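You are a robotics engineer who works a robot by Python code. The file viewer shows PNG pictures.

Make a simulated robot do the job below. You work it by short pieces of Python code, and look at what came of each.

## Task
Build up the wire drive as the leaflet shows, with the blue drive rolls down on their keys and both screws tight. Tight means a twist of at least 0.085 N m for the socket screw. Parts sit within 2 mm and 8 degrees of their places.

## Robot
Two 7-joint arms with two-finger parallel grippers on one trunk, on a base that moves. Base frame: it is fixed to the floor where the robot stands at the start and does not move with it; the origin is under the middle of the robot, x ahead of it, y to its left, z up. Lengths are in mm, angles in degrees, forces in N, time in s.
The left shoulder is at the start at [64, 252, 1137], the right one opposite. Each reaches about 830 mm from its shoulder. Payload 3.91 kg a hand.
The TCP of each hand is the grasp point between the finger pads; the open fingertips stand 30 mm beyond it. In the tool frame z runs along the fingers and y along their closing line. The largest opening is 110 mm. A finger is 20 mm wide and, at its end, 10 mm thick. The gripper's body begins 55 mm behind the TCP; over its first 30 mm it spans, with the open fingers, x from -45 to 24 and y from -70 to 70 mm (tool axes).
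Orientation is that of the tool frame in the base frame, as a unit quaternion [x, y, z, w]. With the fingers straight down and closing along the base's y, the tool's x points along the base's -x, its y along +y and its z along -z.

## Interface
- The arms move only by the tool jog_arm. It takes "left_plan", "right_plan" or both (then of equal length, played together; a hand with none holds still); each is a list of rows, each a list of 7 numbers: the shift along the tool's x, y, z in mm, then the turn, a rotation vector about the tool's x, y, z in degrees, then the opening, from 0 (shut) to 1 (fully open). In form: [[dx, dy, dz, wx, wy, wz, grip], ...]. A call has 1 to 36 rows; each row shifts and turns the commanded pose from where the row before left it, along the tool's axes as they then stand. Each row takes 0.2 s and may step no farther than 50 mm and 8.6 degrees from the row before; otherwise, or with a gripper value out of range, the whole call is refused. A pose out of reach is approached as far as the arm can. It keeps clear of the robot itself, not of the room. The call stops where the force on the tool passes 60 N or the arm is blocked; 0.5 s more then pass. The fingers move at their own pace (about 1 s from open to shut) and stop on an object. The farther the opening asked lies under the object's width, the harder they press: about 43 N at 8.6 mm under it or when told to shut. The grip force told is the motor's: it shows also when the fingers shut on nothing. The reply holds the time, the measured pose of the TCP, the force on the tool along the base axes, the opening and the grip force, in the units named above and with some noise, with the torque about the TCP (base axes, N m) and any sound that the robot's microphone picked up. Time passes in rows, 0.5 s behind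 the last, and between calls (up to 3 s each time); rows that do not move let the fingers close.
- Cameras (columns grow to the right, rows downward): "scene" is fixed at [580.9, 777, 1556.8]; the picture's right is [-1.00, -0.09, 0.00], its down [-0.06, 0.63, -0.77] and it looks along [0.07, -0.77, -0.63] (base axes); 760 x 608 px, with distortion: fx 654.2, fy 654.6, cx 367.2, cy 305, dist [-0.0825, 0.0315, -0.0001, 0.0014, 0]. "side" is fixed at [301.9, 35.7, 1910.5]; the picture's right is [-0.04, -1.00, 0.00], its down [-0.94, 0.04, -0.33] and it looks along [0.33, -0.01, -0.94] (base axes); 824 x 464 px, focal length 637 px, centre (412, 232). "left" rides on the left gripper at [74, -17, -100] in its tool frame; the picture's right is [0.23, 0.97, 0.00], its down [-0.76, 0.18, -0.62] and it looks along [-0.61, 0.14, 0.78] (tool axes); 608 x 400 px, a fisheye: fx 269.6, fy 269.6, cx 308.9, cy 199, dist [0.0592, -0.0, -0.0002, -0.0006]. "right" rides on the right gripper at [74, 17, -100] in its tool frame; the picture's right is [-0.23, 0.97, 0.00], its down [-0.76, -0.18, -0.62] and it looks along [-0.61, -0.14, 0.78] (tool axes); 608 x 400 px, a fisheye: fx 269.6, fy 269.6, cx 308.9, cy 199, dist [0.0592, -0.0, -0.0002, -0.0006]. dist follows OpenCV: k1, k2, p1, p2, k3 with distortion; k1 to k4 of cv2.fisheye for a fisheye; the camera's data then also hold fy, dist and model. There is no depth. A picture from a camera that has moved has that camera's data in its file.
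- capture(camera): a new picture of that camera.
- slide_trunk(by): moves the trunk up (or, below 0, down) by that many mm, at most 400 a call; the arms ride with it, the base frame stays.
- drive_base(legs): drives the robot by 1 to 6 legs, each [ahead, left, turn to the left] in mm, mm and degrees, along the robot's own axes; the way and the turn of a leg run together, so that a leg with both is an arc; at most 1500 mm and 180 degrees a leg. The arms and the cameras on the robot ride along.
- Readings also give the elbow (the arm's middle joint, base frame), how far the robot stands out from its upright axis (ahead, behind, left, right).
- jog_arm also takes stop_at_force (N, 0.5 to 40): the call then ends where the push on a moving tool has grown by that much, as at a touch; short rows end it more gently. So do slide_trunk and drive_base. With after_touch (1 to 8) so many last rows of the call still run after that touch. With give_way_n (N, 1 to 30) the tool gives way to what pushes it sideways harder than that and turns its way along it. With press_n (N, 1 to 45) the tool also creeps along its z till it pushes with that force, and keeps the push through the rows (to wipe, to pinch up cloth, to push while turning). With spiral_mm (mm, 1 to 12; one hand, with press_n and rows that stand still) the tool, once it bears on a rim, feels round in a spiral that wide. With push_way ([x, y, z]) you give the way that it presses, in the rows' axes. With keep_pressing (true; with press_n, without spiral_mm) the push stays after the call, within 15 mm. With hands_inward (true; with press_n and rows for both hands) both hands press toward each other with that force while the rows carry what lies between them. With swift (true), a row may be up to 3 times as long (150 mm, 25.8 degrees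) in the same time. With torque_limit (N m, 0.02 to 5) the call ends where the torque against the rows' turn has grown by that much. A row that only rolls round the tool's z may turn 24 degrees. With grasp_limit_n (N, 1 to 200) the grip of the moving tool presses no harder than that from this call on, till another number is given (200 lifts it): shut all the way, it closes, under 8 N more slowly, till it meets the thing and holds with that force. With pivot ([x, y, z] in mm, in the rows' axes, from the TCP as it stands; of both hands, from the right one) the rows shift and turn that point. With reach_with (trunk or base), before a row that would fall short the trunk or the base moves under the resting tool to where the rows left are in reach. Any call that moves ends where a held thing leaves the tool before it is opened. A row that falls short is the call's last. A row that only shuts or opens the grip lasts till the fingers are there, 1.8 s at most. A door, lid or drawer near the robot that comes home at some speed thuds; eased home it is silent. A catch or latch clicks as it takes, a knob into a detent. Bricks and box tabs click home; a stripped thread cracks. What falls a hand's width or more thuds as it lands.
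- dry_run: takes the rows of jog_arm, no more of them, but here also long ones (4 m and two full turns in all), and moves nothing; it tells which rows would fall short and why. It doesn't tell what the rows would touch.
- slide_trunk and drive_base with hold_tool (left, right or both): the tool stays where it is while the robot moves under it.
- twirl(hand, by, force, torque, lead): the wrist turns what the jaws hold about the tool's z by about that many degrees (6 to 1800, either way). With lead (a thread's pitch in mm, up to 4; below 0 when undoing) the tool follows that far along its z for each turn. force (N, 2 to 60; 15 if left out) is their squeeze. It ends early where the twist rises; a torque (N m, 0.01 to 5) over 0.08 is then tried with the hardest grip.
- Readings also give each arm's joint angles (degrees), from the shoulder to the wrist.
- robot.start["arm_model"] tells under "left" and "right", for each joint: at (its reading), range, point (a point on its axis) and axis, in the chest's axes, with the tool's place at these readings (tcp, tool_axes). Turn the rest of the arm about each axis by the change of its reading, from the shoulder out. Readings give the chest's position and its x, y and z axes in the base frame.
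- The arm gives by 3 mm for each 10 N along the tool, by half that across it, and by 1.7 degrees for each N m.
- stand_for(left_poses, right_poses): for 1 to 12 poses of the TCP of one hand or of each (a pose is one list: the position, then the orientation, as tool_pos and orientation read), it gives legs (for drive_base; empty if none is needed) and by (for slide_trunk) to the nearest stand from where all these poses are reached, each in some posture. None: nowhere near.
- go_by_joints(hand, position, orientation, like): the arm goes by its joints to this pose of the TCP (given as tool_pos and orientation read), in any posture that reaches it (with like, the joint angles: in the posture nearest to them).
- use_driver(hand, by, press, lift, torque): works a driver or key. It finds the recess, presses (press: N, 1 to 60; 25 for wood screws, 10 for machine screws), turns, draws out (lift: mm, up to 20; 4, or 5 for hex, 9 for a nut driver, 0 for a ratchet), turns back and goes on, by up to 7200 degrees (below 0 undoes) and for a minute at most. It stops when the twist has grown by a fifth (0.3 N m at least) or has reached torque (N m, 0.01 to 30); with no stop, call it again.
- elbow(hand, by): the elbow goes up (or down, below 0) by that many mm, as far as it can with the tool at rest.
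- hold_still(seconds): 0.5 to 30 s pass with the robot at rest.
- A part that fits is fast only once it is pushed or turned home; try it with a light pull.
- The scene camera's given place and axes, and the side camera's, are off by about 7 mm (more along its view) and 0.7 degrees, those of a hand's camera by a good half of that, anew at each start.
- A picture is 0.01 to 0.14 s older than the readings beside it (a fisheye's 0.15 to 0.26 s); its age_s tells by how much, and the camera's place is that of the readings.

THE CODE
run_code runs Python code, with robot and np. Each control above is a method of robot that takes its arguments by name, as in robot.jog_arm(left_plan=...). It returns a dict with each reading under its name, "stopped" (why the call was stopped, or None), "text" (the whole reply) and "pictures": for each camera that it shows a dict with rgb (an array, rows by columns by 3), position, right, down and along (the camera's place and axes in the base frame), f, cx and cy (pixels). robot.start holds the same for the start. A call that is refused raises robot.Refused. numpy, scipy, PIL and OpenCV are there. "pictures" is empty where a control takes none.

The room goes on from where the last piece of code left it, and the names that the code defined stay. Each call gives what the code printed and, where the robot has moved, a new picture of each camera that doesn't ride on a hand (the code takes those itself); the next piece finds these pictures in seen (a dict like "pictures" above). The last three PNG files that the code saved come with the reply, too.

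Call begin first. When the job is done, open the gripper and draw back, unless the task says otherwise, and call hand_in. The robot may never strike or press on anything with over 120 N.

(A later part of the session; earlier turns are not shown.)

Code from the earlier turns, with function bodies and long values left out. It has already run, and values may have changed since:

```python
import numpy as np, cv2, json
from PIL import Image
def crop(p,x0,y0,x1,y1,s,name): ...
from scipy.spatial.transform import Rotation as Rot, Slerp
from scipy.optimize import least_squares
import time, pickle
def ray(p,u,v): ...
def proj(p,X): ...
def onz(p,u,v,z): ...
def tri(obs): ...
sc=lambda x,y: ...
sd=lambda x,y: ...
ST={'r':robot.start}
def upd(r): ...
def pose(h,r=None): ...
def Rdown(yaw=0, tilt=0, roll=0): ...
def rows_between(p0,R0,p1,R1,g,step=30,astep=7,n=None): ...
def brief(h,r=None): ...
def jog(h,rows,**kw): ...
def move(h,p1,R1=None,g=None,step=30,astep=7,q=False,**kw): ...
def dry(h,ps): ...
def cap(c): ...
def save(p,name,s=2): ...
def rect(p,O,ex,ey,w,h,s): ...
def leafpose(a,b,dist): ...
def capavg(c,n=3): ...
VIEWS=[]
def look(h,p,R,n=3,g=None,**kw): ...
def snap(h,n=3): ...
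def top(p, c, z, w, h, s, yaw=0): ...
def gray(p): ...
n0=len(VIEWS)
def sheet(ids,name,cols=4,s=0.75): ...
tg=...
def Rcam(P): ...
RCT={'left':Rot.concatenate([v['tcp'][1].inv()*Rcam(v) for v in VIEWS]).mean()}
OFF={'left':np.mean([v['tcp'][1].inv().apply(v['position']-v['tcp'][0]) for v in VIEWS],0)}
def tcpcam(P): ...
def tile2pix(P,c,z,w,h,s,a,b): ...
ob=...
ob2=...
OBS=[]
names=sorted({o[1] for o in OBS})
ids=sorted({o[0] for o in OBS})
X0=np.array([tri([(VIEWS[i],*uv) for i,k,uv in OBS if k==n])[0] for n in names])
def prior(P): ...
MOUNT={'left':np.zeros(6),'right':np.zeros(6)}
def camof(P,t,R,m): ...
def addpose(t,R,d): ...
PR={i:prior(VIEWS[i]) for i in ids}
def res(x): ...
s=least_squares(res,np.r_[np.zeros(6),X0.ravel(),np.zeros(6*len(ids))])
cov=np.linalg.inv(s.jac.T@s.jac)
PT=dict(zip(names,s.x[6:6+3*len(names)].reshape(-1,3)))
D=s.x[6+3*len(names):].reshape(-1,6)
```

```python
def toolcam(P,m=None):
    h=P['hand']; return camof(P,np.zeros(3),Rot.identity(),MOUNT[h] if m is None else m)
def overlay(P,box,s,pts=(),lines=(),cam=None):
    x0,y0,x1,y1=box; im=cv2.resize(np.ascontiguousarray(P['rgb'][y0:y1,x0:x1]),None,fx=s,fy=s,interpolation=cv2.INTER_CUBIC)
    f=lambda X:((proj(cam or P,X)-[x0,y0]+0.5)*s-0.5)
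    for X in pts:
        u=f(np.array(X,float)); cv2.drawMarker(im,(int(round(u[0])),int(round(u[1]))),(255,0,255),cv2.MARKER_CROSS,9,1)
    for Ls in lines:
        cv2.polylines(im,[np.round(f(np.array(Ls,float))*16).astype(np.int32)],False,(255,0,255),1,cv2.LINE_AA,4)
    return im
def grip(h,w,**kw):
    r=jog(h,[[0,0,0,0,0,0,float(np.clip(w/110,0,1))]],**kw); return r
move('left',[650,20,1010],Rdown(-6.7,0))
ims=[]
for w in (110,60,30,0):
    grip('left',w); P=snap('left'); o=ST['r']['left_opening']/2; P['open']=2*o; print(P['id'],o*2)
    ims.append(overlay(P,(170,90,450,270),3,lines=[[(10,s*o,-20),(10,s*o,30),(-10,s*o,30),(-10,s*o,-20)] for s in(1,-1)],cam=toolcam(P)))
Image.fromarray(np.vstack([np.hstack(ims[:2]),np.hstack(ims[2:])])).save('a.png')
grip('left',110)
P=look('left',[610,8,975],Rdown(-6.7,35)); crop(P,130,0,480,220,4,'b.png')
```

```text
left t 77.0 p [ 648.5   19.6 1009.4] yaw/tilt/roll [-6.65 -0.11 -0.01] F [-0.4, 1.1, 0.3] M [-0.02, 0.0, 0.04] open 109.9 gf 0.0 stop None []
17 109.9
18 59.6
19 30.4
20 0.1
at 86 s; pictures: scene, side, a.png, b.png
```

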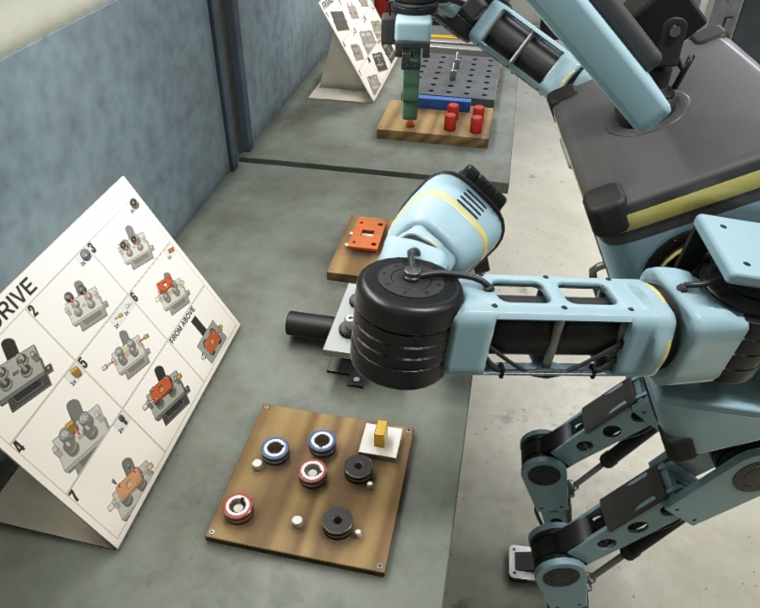

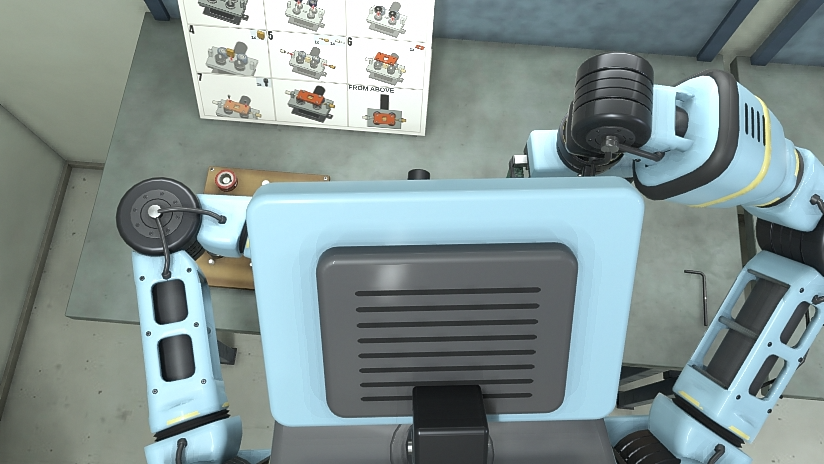

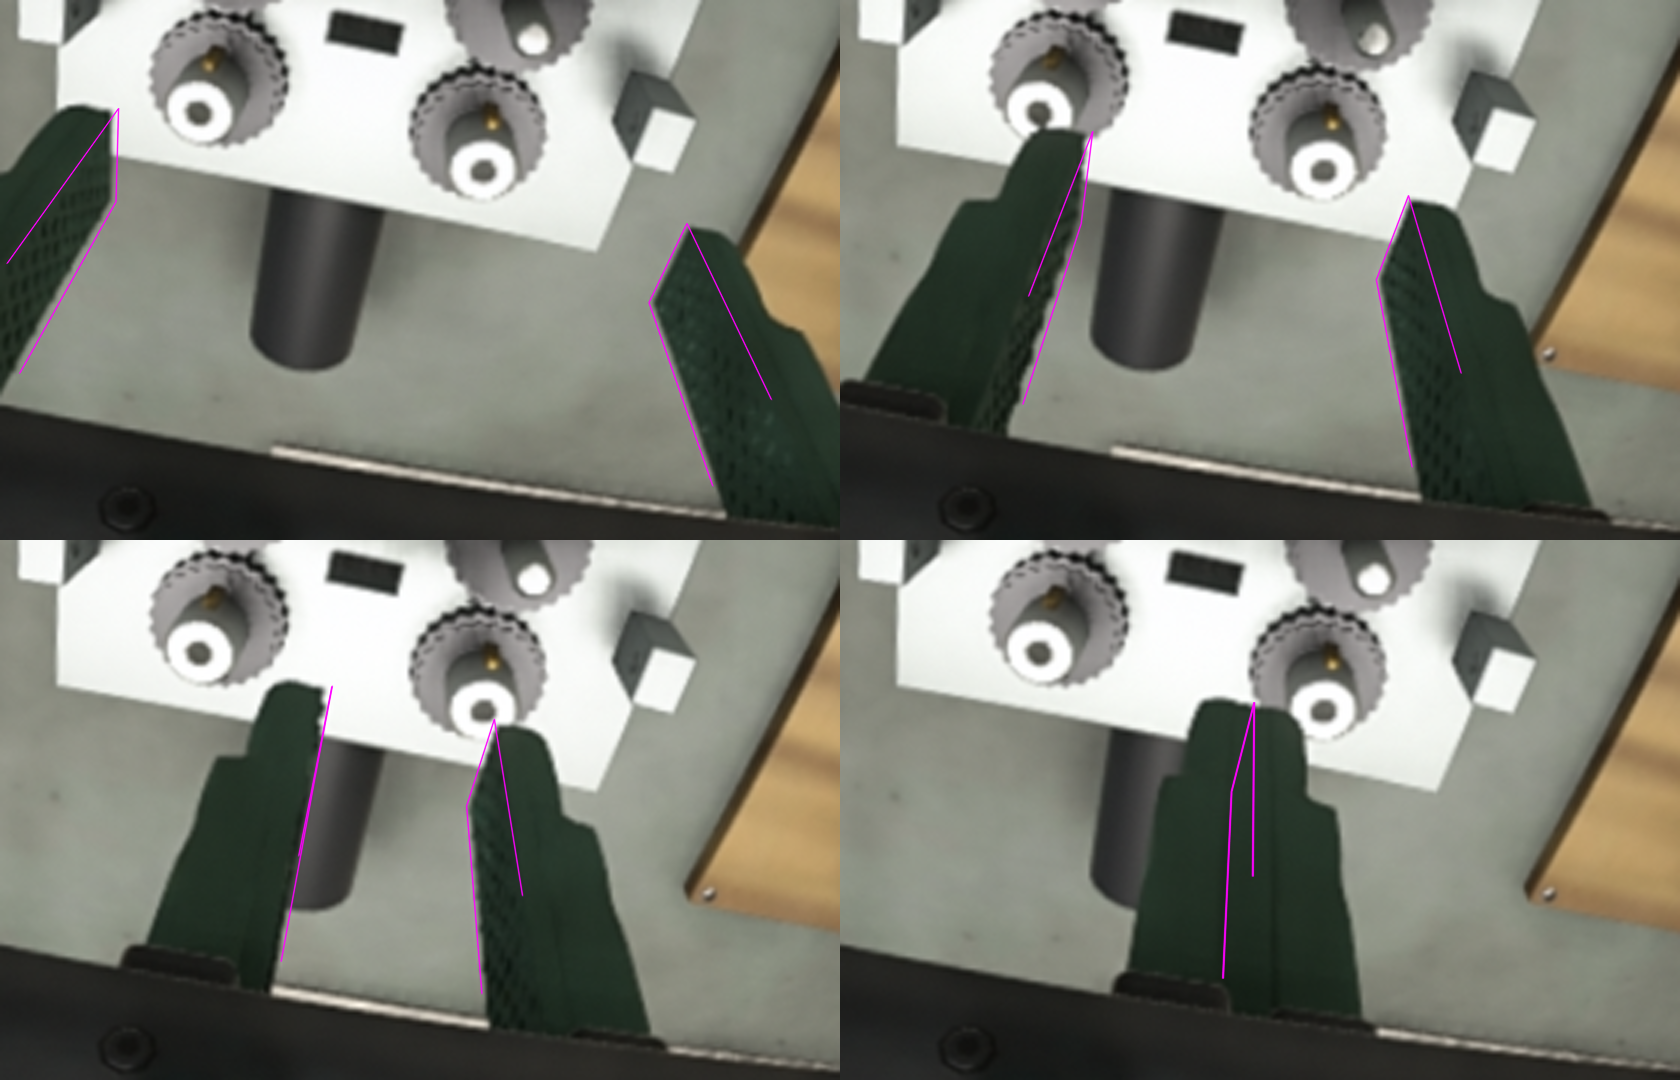

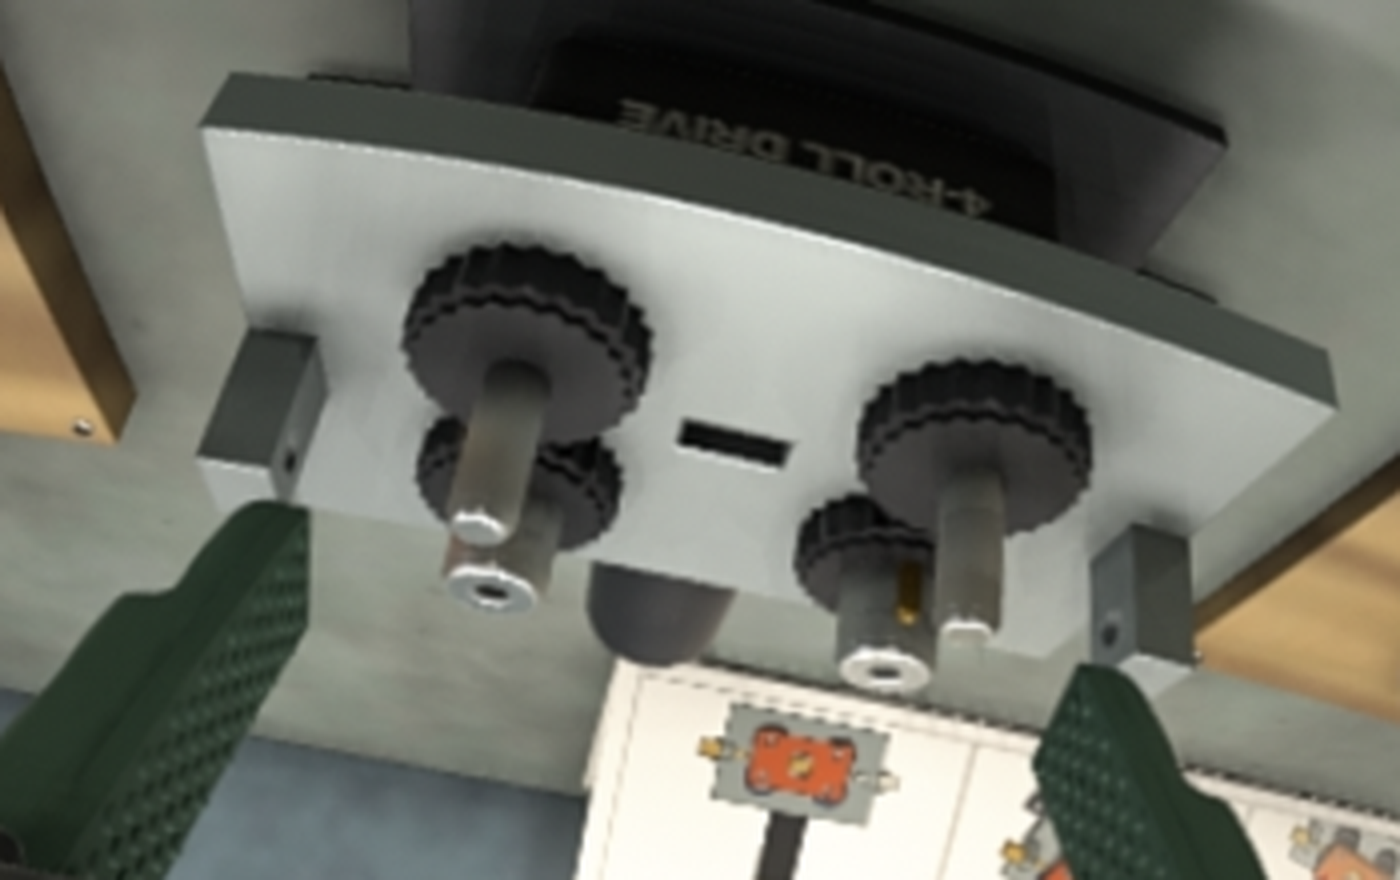

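```python
from scipy.ndimage import map_coordinates, gaussian_filter
def circ(c,r,n=28,R=None,a0=0,a1=360):
    a=np.radians(np.linspace(a0,a1,n,endpoint=(a1-a0)<360)); X=np.stack([r*np.cos(a),r*np.sin(a),0*a],1); T=np.stack([-np.sin(a),np.cos(a),0*a],1)
    if R is not None: X=R.apply(X); T=R.apply(T)
    return X+np.asarray(c,float),T
def seg(a,b,n=10,m=0.12):
    a=np.array(a,float); b=np.array(b,float); t=np.linspace(m,1-m,n)[:,None]
    return a+(b-a)*t, np.tile((b-a)/np.linalg.norm(b-a),(n,1))
def rectedges(x0,x1,y0,y1,z,nx=4,ny=4,m=0.2):
    return [seg((x0,y0,z),(x1,y0,z),nx,m),seg((x0,y1,z),(x1,y1,z),nx,m),seg((x0,y0,z),(x0,y1,z),ny,m),seg((x1,y0,z),(x1,y1,z),ny,m)]
def cat(E): return np.vstack([e_[0] for e_ in E]),np.vstack([e_[1] for e_ in E])
def xf(E,t,R): return R.apply(E[0])+t,R.apply(E[1])
def Rz(a): return Rot.from_euler('z',a,degrees=True)
def gmask(P):
    if 'mask' in P: return P['mask']
    im=cv2.GaussianBlur(P['rgb'],(0,0),1).astype(float); r,g,b=im[...,0],im[...,1],im[...,2]
    m=((g>1.2*r+2)&(g>1.06*b+1)).astype(np.uint8); m=cv2.morphologyEx(m,cv2.MORPH_OPEN,np.ones((4,4)))
    m=cv2.dilate(m,cv2.getStructuringElement(cv2.MORPH_ELLIPSE,(11,11)))
    v,u=np.mgrid[:400,:608]
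    uu=u if P['hand']=='left' else 617-u
    m|=(v>205+(uu-120)*0.15).astype(np.uint8); m|=(np.hypot(u-309,v-199)>300); m[:3]=1
    P['mask']=m>0; return P['mask']
def find_edges(P,cam,X,T,rng,thr=5,mask=True):
    uv=proj(cam,X); t=proj(cam,X+0.3*T)-uv; t/=np.linalg.norm(t,axis=1)[:,None]+1e-9; n=np.stack([-t[:,1],t[:,0]],1)
    if 'sm' not in P: P['sm']=gaussian_filter(P['rgb'].astype(np.float32),(0.5,0.5,0))
    s=np.arange(-rng-0.75,rng+0.76,0.25); prof=0
    for o in(-0.8,0,0.8):
        q=uv[:,None]+s[None,:,None]*n[:,None]+o*t[:,None]
        prof=prof+np.stack([map_coordinates(P['sm'][...,c],[q[...,1],q[...,0]],order=1,mode='nearest') for c in range(3)],-1)/3
    G=np.linalg.norm(prof[:,4:]-prof[:,:-4],axis=-1)/np.sqrt(3); ss=s[2:-2]
    Gs=gaussian_filter(G,(0,1.2))
    k=np.argmax(Gs*np.exp(-0.5*(ss/(rng*1.2))**2),1); ar=np.arange(len(k))
    for it in range(4):
        k=np.clip(k,1,len(ss)-2); k=k+(Gs[ar,k+1]>Gs[ar,k])*1-(Gs[ar,k-1]>Gs[ar,k])*1
    ok=(k>0)&(k<len(ss)-1); k=np.clip(k,1,len(ss)-2)
    a,b,c=Gs[ar,k-1],Gs[ar,k],Gs[ar,k+1]; d=ss[k]+0.25*np.clip(0.5*(a-c)/(a-2*b+c-1e-9),-1,1)
    ok&=(b>thr); q=uv+d[:,None]*n
    ins=(q[:,0]>2)&(q[:,0]<P['rgb'].shape[1]-3)&(q[:,1]>2)&(q[:,1]<P['rgb'].shape[0]-3); ok&=ins
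    if mask: ok&=~gmask(P)[np.clip(q[:,1],0,399).astype(int),np.clip(q[:,0],0,607).astype(int)]
    return np.where(ok)[0],q[ok],n[ok]
DP=dict(x=640.,y=7.7,z=908.6,yaw=-7.1,a=81.5,b=49.7,sl=9.,sw=4.3,su=35.2,sv=19.,sh=26.4,sr=8.2,hr=3.,pu0=72.,pu1=84.,pv=8.,ph=31.)
def drive_edges(d,parts=('plate','slot','shaft','post')):
    E=[]
    if 'plate' in parts:
        E+=[seg((d['b'],s*24,0),(d['b'],s*d['a'],0),10,0.08) for s in(1,-1)]+[seg((-d['b'],-d['a'],0),(-d['b'],d['a'],0),20,0.03)]
        E+=[seg((t*20,s*d['a'],0),(t*d['b'],s*d['a'],0),6,0.1) for s in(1,-1) for t in (1,-1)]
    if 'slot' in parts: E+=rectedges(-d['sw'],d['sw'],-d['sl'],d['sl'],0,3,6)
    if 'shaft' in parts:
        for s in(1,-1): E+=[circ((d['sv'],s*d['su'],d['sh']),d['sr'],20),circ((d['sv'],s*d['su'],d['sh']),d['hr'],10)]
    if 'post' in parts:
        for s in(1,-1): E+=rectedges(-d['pv'],d['pv'],s*d['pu0'],s*d['pu1'],d['ph'],4,4)
    return xf(cat(E),np.array([d['x'],d['y'],d['z']]),Rz(d['yaw']))
def D2B(v,u,z=0): return np.array([DP['x'],DP['y'],DP['z']])+Rz(DP['yaw']).apply([v,u,z])
def vcam(P): return camof(P,*P.get('est',None) or prior(P),MOUNT[P['hand']])
def show(P,X,box=(120,0,500,230),s=3,cam=None,found=None):
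    x0,y0,x1,y1=box; im=cv2.resize(np.ascontiguousarray(P['rgb'][y0:y1,x0:x1]),None,fx=s,fy=s,interpolation=cv2.INTER_CUBIC)
    if X is not None:
        for u in (proj(cam or vcam(P),X)-[x0,y0]+0.5)*s-0.5: cv2.circle(im,(int(u[0]*16),int(u[1]*16)),20,(255,0,255),-1,cv2.LINE_AA,4)
    if found is not None:
        for u in (found-[x0,y0]+0.5)*s-0.5: cv2.circle(im,(int(u[0]*16),int(u[1]*16)),16,(0,255,0),-1,cv2.LINE_AA,4)
    return im
def grid(ims,cols,name):
    ims=list(ims)
    while len(ims)%cols: ims.append(ims[0]*0)
    Image.fromarray(np.vstack([np.hstack(ims[i:i+cols]) for i in range(0,len(ims),cols)])).save(name)
grid([show(VIEWS[i],drive_edges(DP)[0],s=2.2) for i in (0,10,14,21)],2,'a.png')
```

```text
at 86 s; pictures: a.png
```

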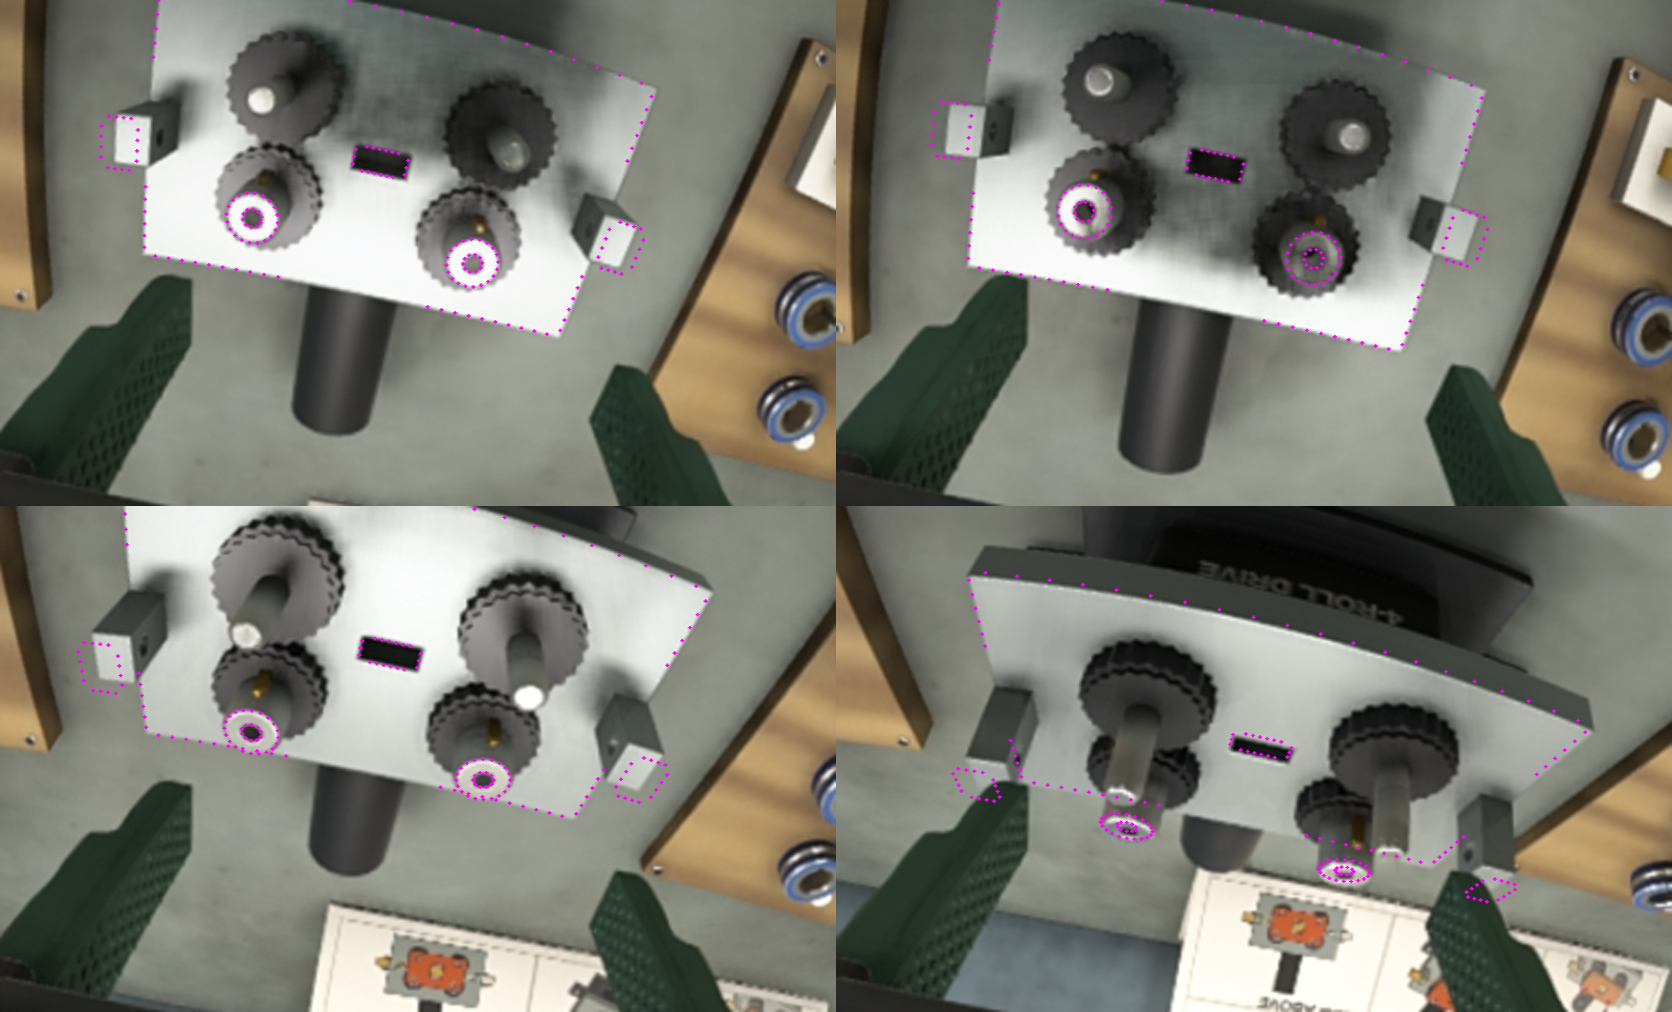

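```python
DP.update(pu0=69.5,pu1=81.5,ph=28.,sl=9.5,sw=4.5)
RP={}
for n in('blue1','blue2','red1','red2','black1','black2'): RP[n+'x'],RP[n+'y']=PT[n][:2]
RP.update(rz=876.5,rr=17.3,rw=13.3,rb=9.3,kz=876.,kr=17.3,kb=4.7)
def roll_edges(d,which=('blue1','blue2','red1','red2','black1','black2')):
    E=[]
    for n in which:
        if n.startswith('black'): c=(d[n+'x'],d[n+'y'],d['kz']); E+=[circ(c,d['kr'],20),circ(c,d['kb'],8)]
        else: c=(d[n+'x'],d[n+'y'],d['rz']); E+=[circ(c,d['rr'],20),circ(c,d['rw'],20),circ(c,d['rb'],16)]
    return cat(E)
from scipy.sparse import lil_matrix
def bundle(ids,model,par,free,rngs=(3,2,1.5),hands=(),sig=0.35,fixpose=False,verbose=True,maxd=330,psig=(.6,.6,.6,.08,.08,.08)):
    Vs=[VIEWS[i] for i in ids]; PRs=[prior(P) for P in Vs]; nf=len(free); nh=len(hands)
    D=np.array([np.r_[P['est'][0]-pr[0],np.degrees((P['est'][1]*pr[1].inv()).as_rotvec())] if 'est' in P else np.zeros(6) for P,pr in zip(Vs,PRs)])
    x=np.r_[[par[k] for k in free],np.ravel([MOUNT[h] for h in hands]),[] if fixpose else D.ravel()]; x0=x.copy()
    def unpack(x):
        d=dict(par); d.update(zip(free,x[:nf])); M=dict(MOUNT); M.update({h:x[nf+6*j:nf+6*j+6] for j,h in enumerate(hands)})
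        Dd=D if fixpose else x[nf+6*nh:].reshape(-1,6)
        return d,M,Dd,[camof(P,*addpose(*pr,dd),M[P['hand']]) for P,pr,dd in zip(Vs,PRs,Dd)]
    for rng in rngs:
        d,M,Dd,cams=unpack(x); X,T=model(d); F=[]
        for P,c in zip(Vs,cams):
            k,q,n=find_edges(P,c,X,T,rng); g=np.linalg.norm(X[k]-c['position'],axis=1)<maxd; F.append((k[g],q[g],n[g]))
        def res(x,w=None):
            d,M,Dd,cams=unpack(x); X,T=model(d)
            r=np.concatenate([((proj(c,X[k])-q)*n).sum(1)/sig if len(k) else np.zeros(0) for c,(k,q,n) in zip(cams,F)])
            if w is None: return r
            return np.r_[r*w,(x[:nf]-x0[:nf])/10,[] if fixpose else (Dd/psig).ravel(),np.ravel([M[h]/[3,3,3,.5,.5,.5] for h in hands])]
        for it in range(3):
            r=res(x); w=0.5/np.sqrt(1+(r*sig/(0.35*rng))**2)
            r0=res(x,w); J=np.stack([(res(x+1e-3*np.eye(len(x))[j],w)-r0)/1e-3 for j in range(len(x))],1)
            x=x-np.linalg.lstsq(J,r0,rcond=None)[0]
    d,M,Dd,cams=unpack(x); sd_=np.sqrt(np.diag(np.linalg.inv(J.T@J)))
    par.update({k:float(d[k]) for k in free}); MOUNT.update(M)
    if not fixpose:
        for P,pr,dd in zip(Vs,PRs,Dd): P['est']=addpose(*pr,dd)
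    r=res(x)*sig
    if verbose:
        print('n',len(r),'median |r| px',np.median(np.abs(r)).round(3),' '.join(f'{k}={d[k]:.2f}({s:.2f})' for k,s in zip(free,sd_)))
        for j,h in enumerate(hands): print('mount',h,M[h],sd_[nf+6*j:nf+6*j+6])
        if not fixpose: print('pose dev std',Dd.std(0))
    return F
ALL={**DP,**RP}
t0=time.time()
mod=lambda d:cat([drive_edges(d),roll_edges(d)])
F=bundle(list(range(0,19))+[21],mod,ALL,list(ALL),hands=('left',),rngs=(3.5,2.5,1.5,1.5),maxd=260)
DP.update({k:ALL[k] for k in DP}); RP.update({k:ALL[k] for k in RP}); print(time.time()-t0)
grid([show(VIEWS[i],mod(ALL)[0],s=2.2) for i in (0,2,14,21)],2,'a.png')
```

```text
n 3734 median |r| px 0.157 x=639.71(0.34) y=8.11(0.34) z=909.93(0.78) yaw=-7.45(0.08) a=81.72(0.12) b=49.83(0.08) sl=9.41(0.06) sw=4.38(0.05) su=35.08(0.06) sv=18.87(0.07) sh=26.64(0.12) sr=7.81(0.03) hr=3.20(0.04) pu0=70.35(0.13) pu1=81.79(0.14) pv=7.62(0.04) ph=25.93(0.11) blue1x=743.95(0.44) blue1y=241.76(0.36) blue2x=683.59(0.33) blue2y=224.12(0.37) red1x=773.24(0.53) red1y=333.34(0.44) red2x=689.55(0.35) red2y=273.58(0.34) black1x=649.35(0.37) black1y=342.90(0.43) black2x=631.70(0.34) black2y=261.58(0.35) rz=878.01(0.93) rr=17.69(0.07) rw=14.24(0.05) rb=10.28(0.05) kz=876.86(0.95) kr=18.46(0.07) kb=5.14(0.06)
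mount left [ 2.08  3.4  -3.84  0.12 -0.17  0.46] [0.36 0.36 0.81 0.05 0.06 0.08]
pose dev std [0.44 0.24 0.24 0.02 0.02 0.03]
12.357851028442383
at 86 s; pictures: a.png
```

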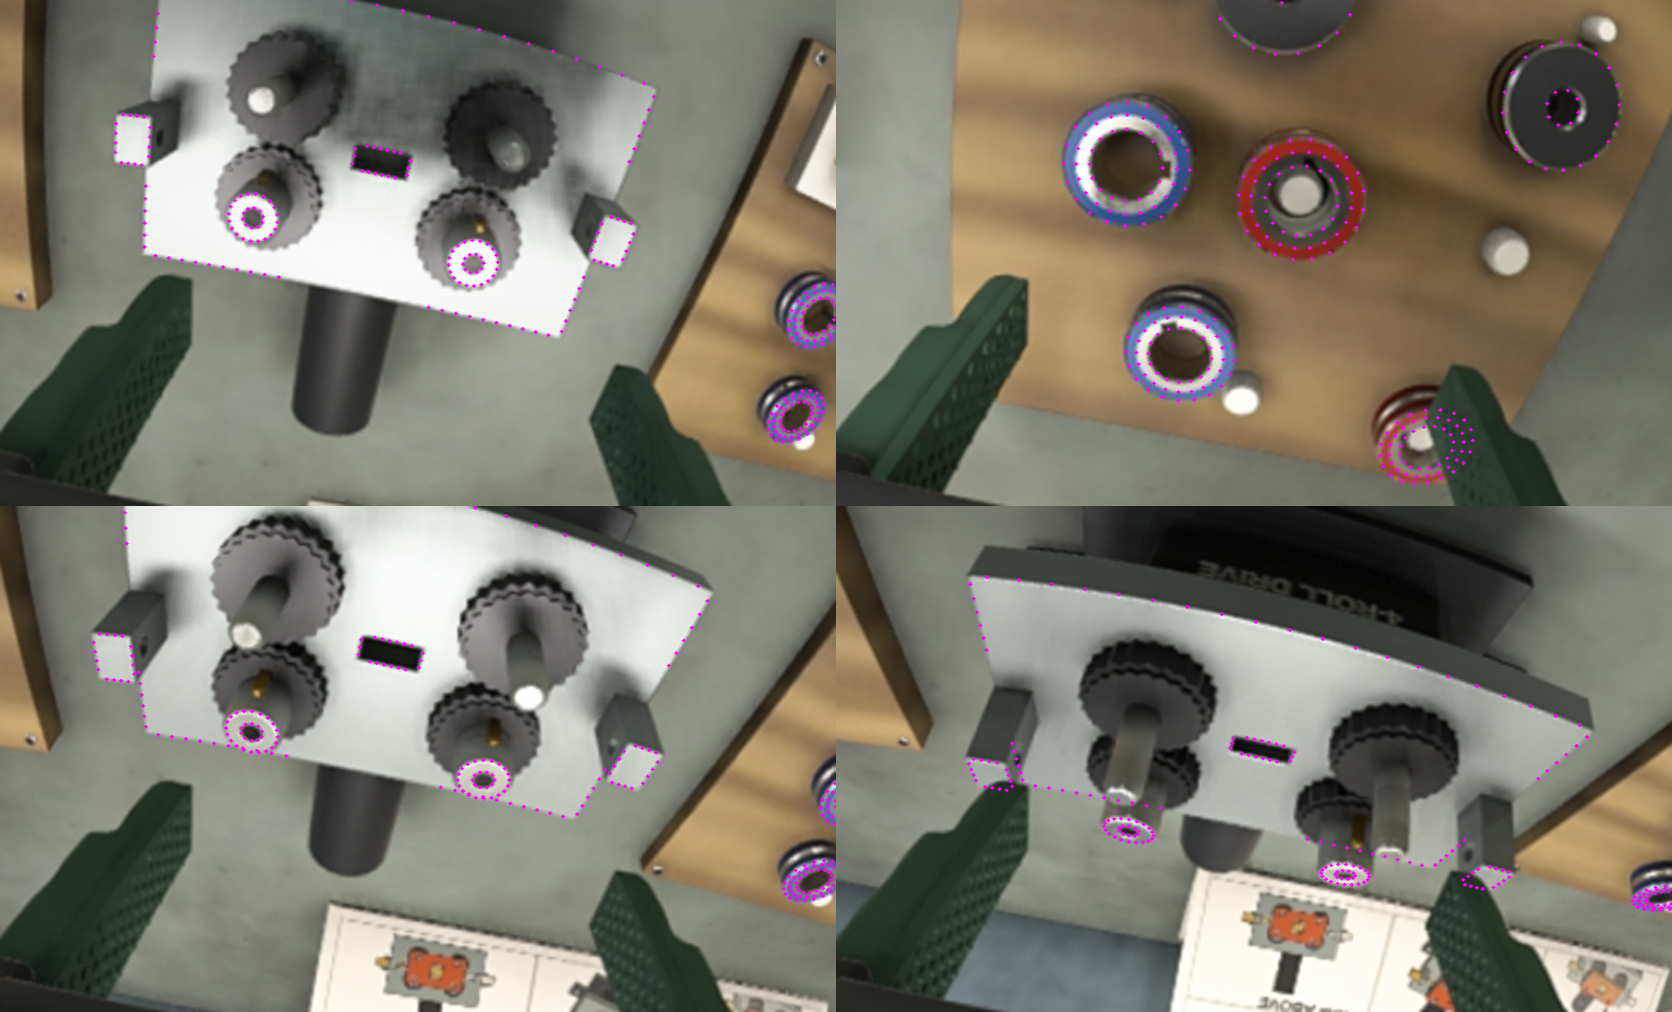

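```python
move('left',[650,60,1040],Rdown(-6.7,10),q=True)
move('left',[690,290,1020],Rdown(0,0))
RCT['right']=Rot.from_matrix(np.stack([[-0.2271,0.9738,0],[-0.7615,-0.178,-0.6232],[-0.6071,-0.141,0.782]],1))
OFF['right']=np.array([74,17,-100.])
n0=len(VIEWS)
for p,yaw,tilt in [([620,-240,1000],-7,0),([600,-240,950],-7,0),([590,-200,935],-7,10),([600,-280,940],-7,-8),([600,-220,945],40,0),([620,-240,945],80,0),([610,-270,945],-45,0),([690,-265,940],-7,0),([570,-240,935],-7,28),
                   ([660,-120,1020],-7,0),([680,8,1000],-7,-8),([670,0,995],35,0),([660,0,1000],80,0),([670,-20,1000],-35,0),([650,0,1000],-7,22),([655,-30,990],-7,0)]:
    P=look('right',p,Rdown(yaw,tilt),n=2)
    print(P['id'],'err',P['tcp'][0]-p,ST['r']['right_joint angles'],ST['r']['chest position'])
RCT['right']=Rot.concatenate([v['tcp'][1].inv()*Rcam(v) for v in VIEWS[n0:]]).mean()
sheet(range(n0,len(VIEWS)),'a.png')
save(VIEWS[n0+1],'b.png',2.7)
move('right',[620,-260,1020],Rdown(0,0))
```

```text
left t 89.2 p [ 688.7  292.  1020.1] yaw/tilt/roll [-0.12 -0.23 -0.34] F [-0.1, -0.4, -0.5] M [-0.04, 0.03, 0.03] open 109.8 gf 0.1 stop None []
22 err [0.1 1.7 1. ] [128.1, 54.0, -94.2, 119.9, -81.9, 91.1, -107.5] [236.2, -0.9, 1147.1]
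23 err [ 1.6  0.6 -1.1] [125.4, 56.0, -98.9, 125.3, -87.5, 85.8, -104.4] [236.3, 0.5, 1143.9]
24 err [-2.2 -0.2  1.3] [123.7, 51.6, -99.7, 133.6, -100.0, 83.3, -90.4] [236.3, 0.4, 1143.9]
25 err [ 0.6 -3.9  0.4] [124.1, 60.7, -99.7, 119.2, -81.5, 88.9, -115.4] [236.3, 0.5, 1144.0]
26 err [1.2 1.1 0.1] [126.2, 52.5, -99.1, 124.9, -86.7, 85.3, -148.5] [237.4, 0.5, 1139.6]
27 err [-8.2 11.3 -1. ] [116.6, 53.9, -88.3, 123.2, -89.9, 91.1, -172.3] [237.3, 0.6, 1140.1]
28 err [0.1 0.  0.2] [113.5, 60.5, -85.2, 123.4, -90.5, 92.6, -72.6] [237.0, -0.9, 1141.7]
29 err [0.3 0.4 1.3] [116.6, 51.5, -87.5, 105.6, -90.2, 91.7, -119.0] [238.9, -0.1, 1134.0]
30 err [17.  -1.5  0.2] [112.6, 61.7, -90.2, 143.6, -118.9, 88.8, -91.0] [237.3, -1.3, 1140.6]
31 err [-1.7 -4.   0.8] [121.6, 32.4, -81.5, 106.4, -83.4, 99.3, -98.5] [237.2, -1.3, 1140.9]
32 err [-0.7  2.7  0.6] [119.3, 8.7, -83.3, 81.3, -81.0, 98.5, -99.4] [237.7, -0.8, 1142.1]
33 err [-1.  -0.   0.3] [118.9, 12.2, -83.3, 91.3, -87.8, 96.9, -136.0] [237.7, -0.8, 1142.1]
34 err [ 2.2 -1.5 -0.5] [118.8, 12.4, -81.7, 93.3, -88.1, 98.5, -172.5] [236.3, -0.7, 1140.0]
35 err [ 2.1  0.7 -1.9] [118.9, 15.0, -81.9, 93.8, -87.9, 98.5, -66.2] [236.3, -0.7, 1140.0]
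36 err [ 0.1 -1.1  0.6] [123.7, 13.1, -88.0, 109.6, -104.6, 96.1, -78.1] [236.3, -0.7, 1140.0]
37 err [-1.6  0.4 -0.3] [117.8, 18.1, -83.6, 99.5, -87.9, 96.0, -91.6] [235.0, -1.1, 1144.7]
right t 128.4 p [ 618.9 -259.7 1023.1] yaw/tilt/roll [ 0.    0.11 -0.34] F [-0.4, -0.2, -0.8] M [-0.03, 0.0, 0.02] open 110.0 gf 0.1 stop None []
at 128 s; pictures: scene, side, a.png, b.png
```

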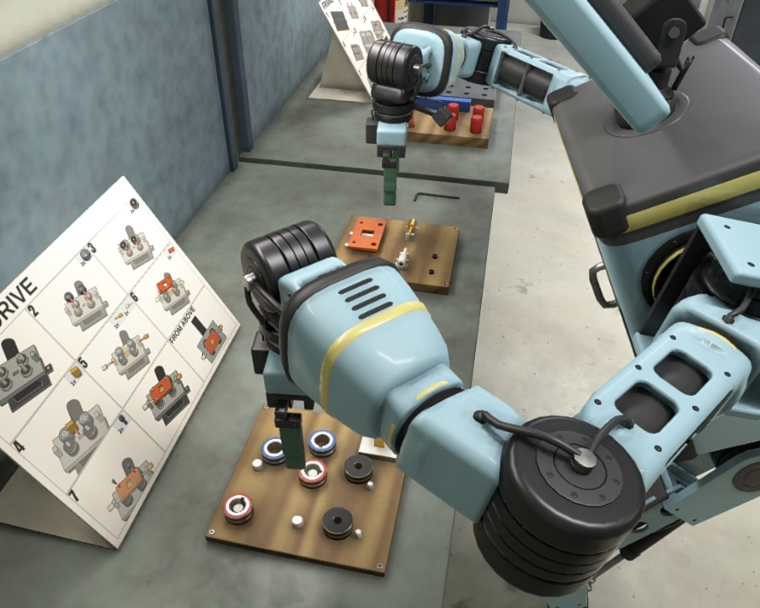

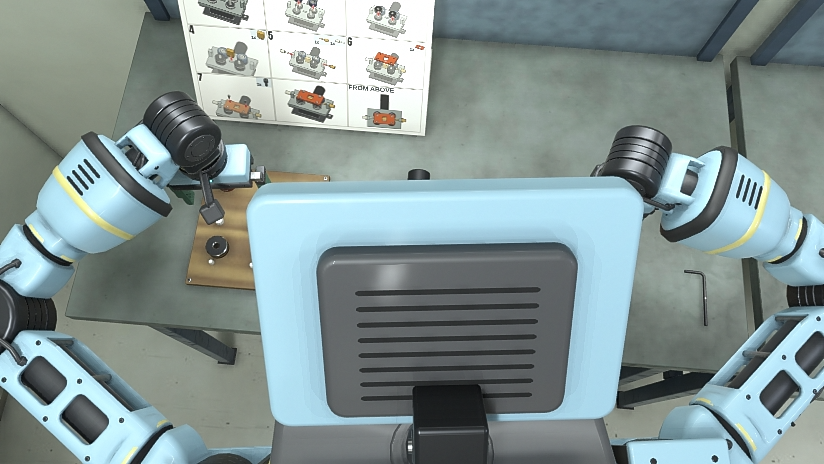

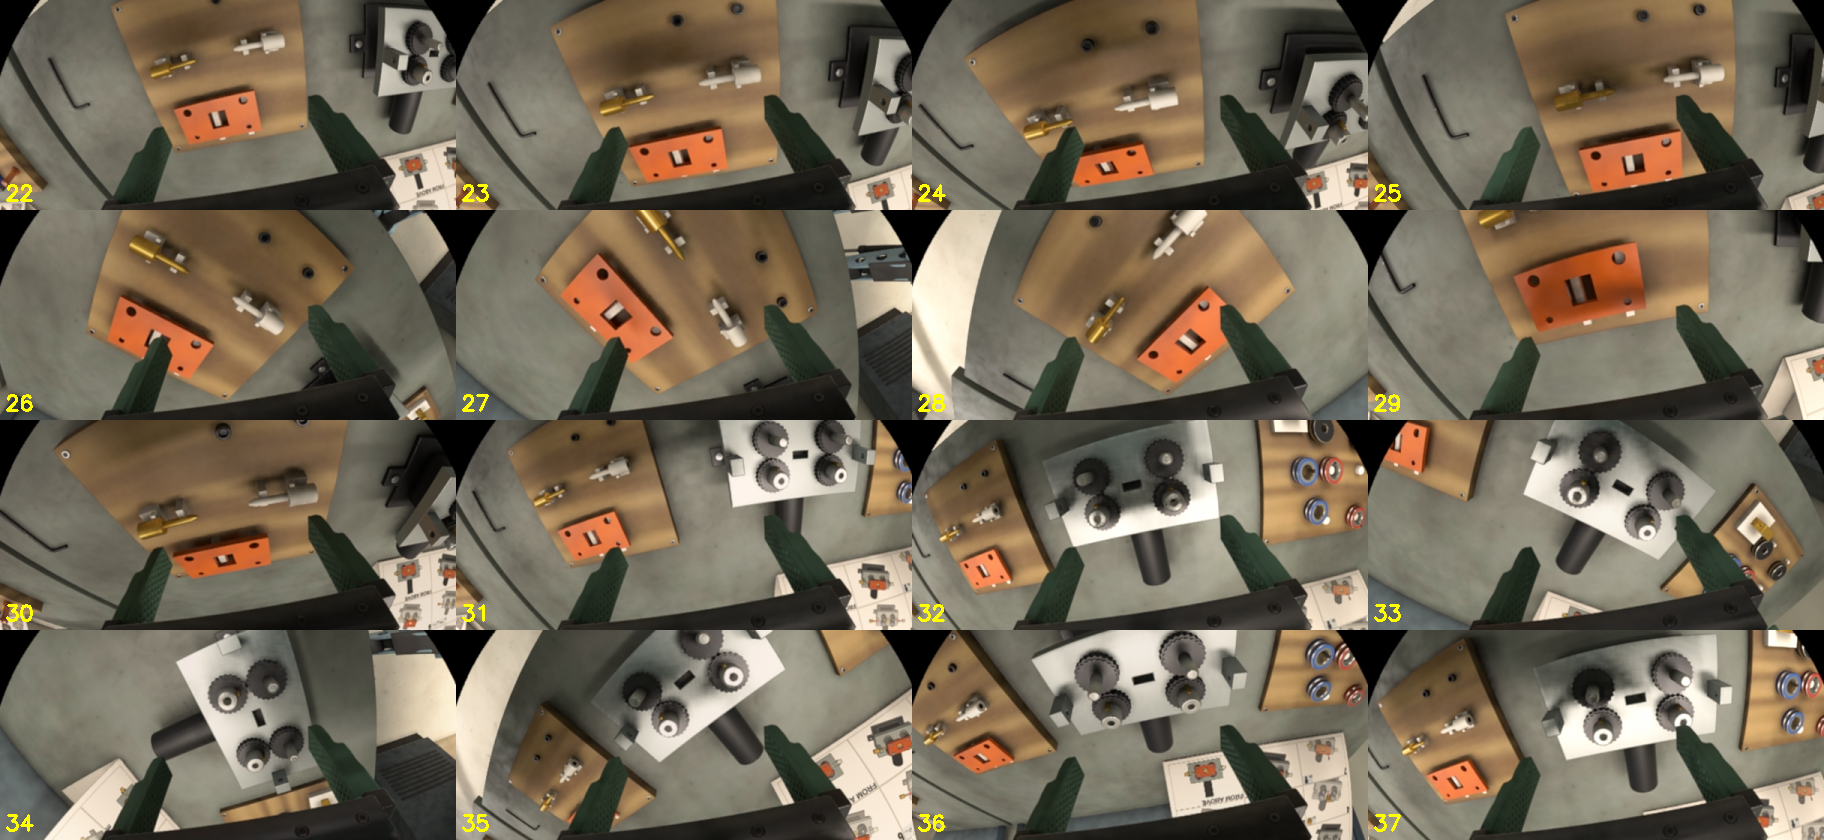

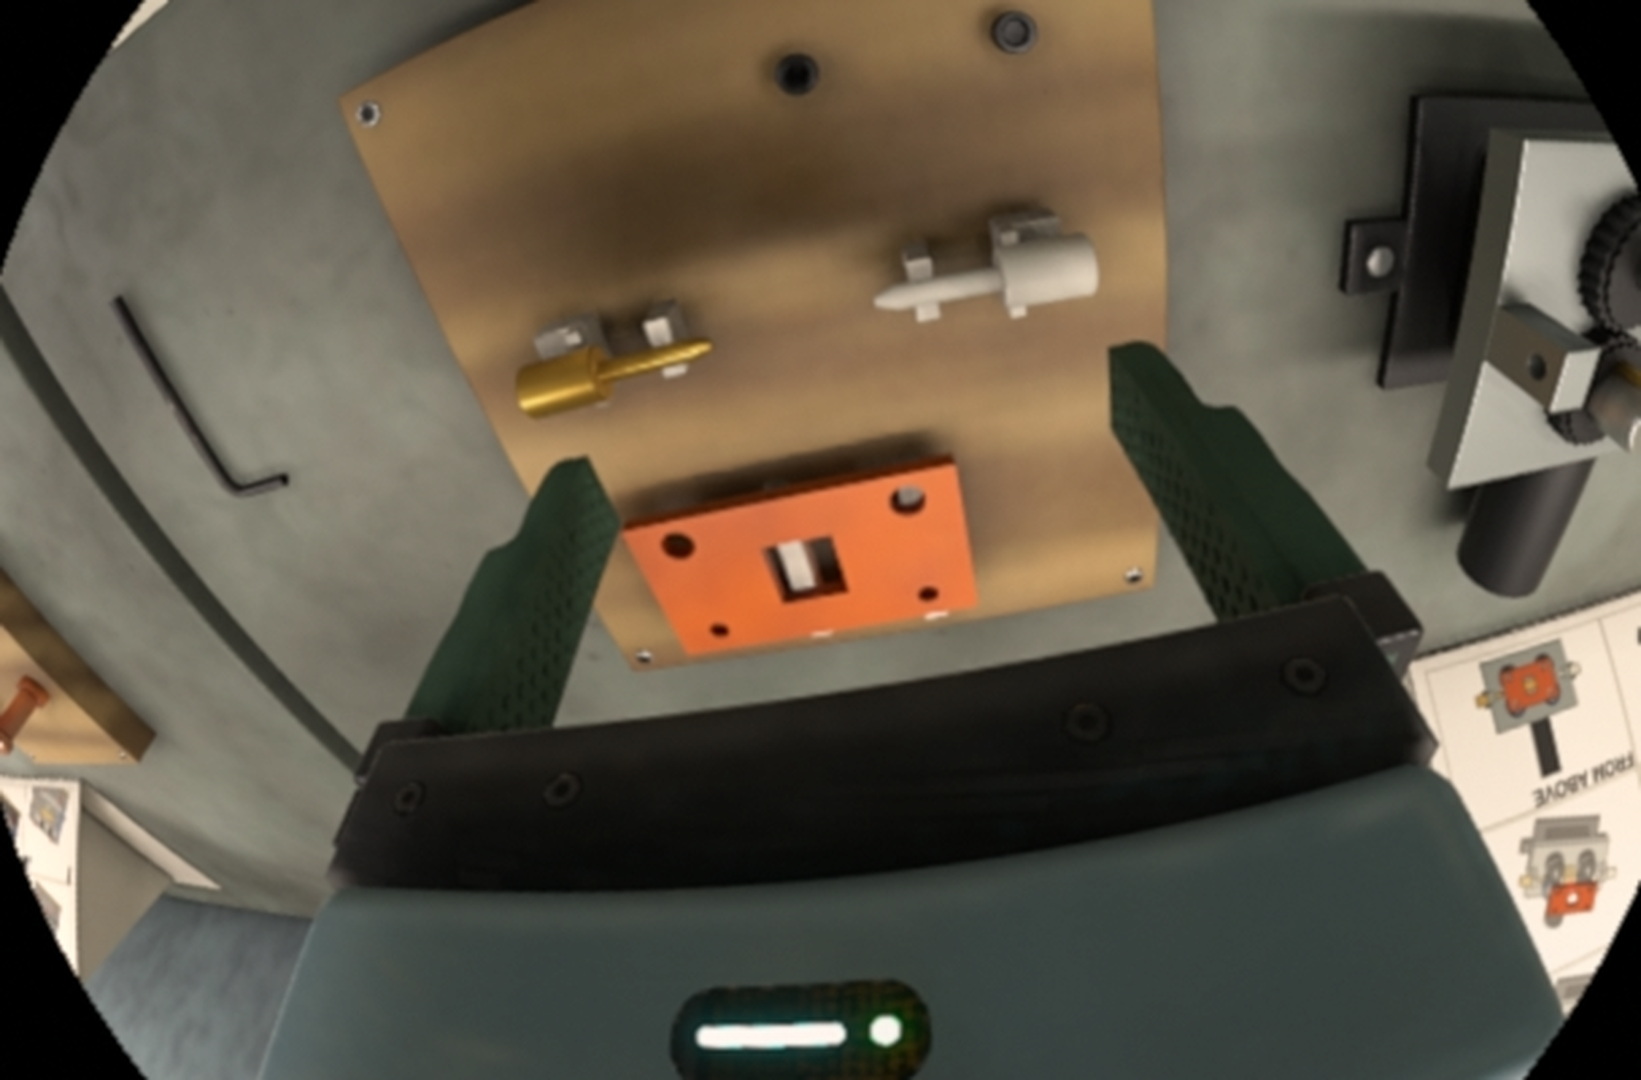

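```python
rid=list(range(31,38))
grid([show(VIEWS[i],drive_edges(DP)[0],s=2.2) for i in (32,33,34,36)],2,'a.png')
F=bundle(rid,lambda d:drive_edges(d,('plate','slot')),dict(DP),[],hands=('right',),rngs=(9,7,5,3))
F=bundle(rid,drive_edges,dict(DP),[],hands=('right',),rngs=(3,2,1.5))
grid([show(VIEWS[i],drive_edges(DP)[0],s=2.2) for i in (32,33,34,36)],2,'b.png')
```

```text
n 472 median |r| px 0.126 
mount right [ 3.25 -1.5  -1.67 -0.05 -0.52  0.28] [0.45 0.44 0.29 0.1  0.12 0.05]
pose dev std [0.47 0.52 0.28 0.02 0.02 0.02]
n 1072 median |r| px 0.174 
mount right [ 3.1  -1.57 -1.78 -0.05 -0.48  0.26] [0.31 0.32 0.26 0.07 0.07 0.04]
pose dev std [0.47 0.5  0.28 0.02 0.01 0.02]
at 128 s; pictures: a.png, b.png
```

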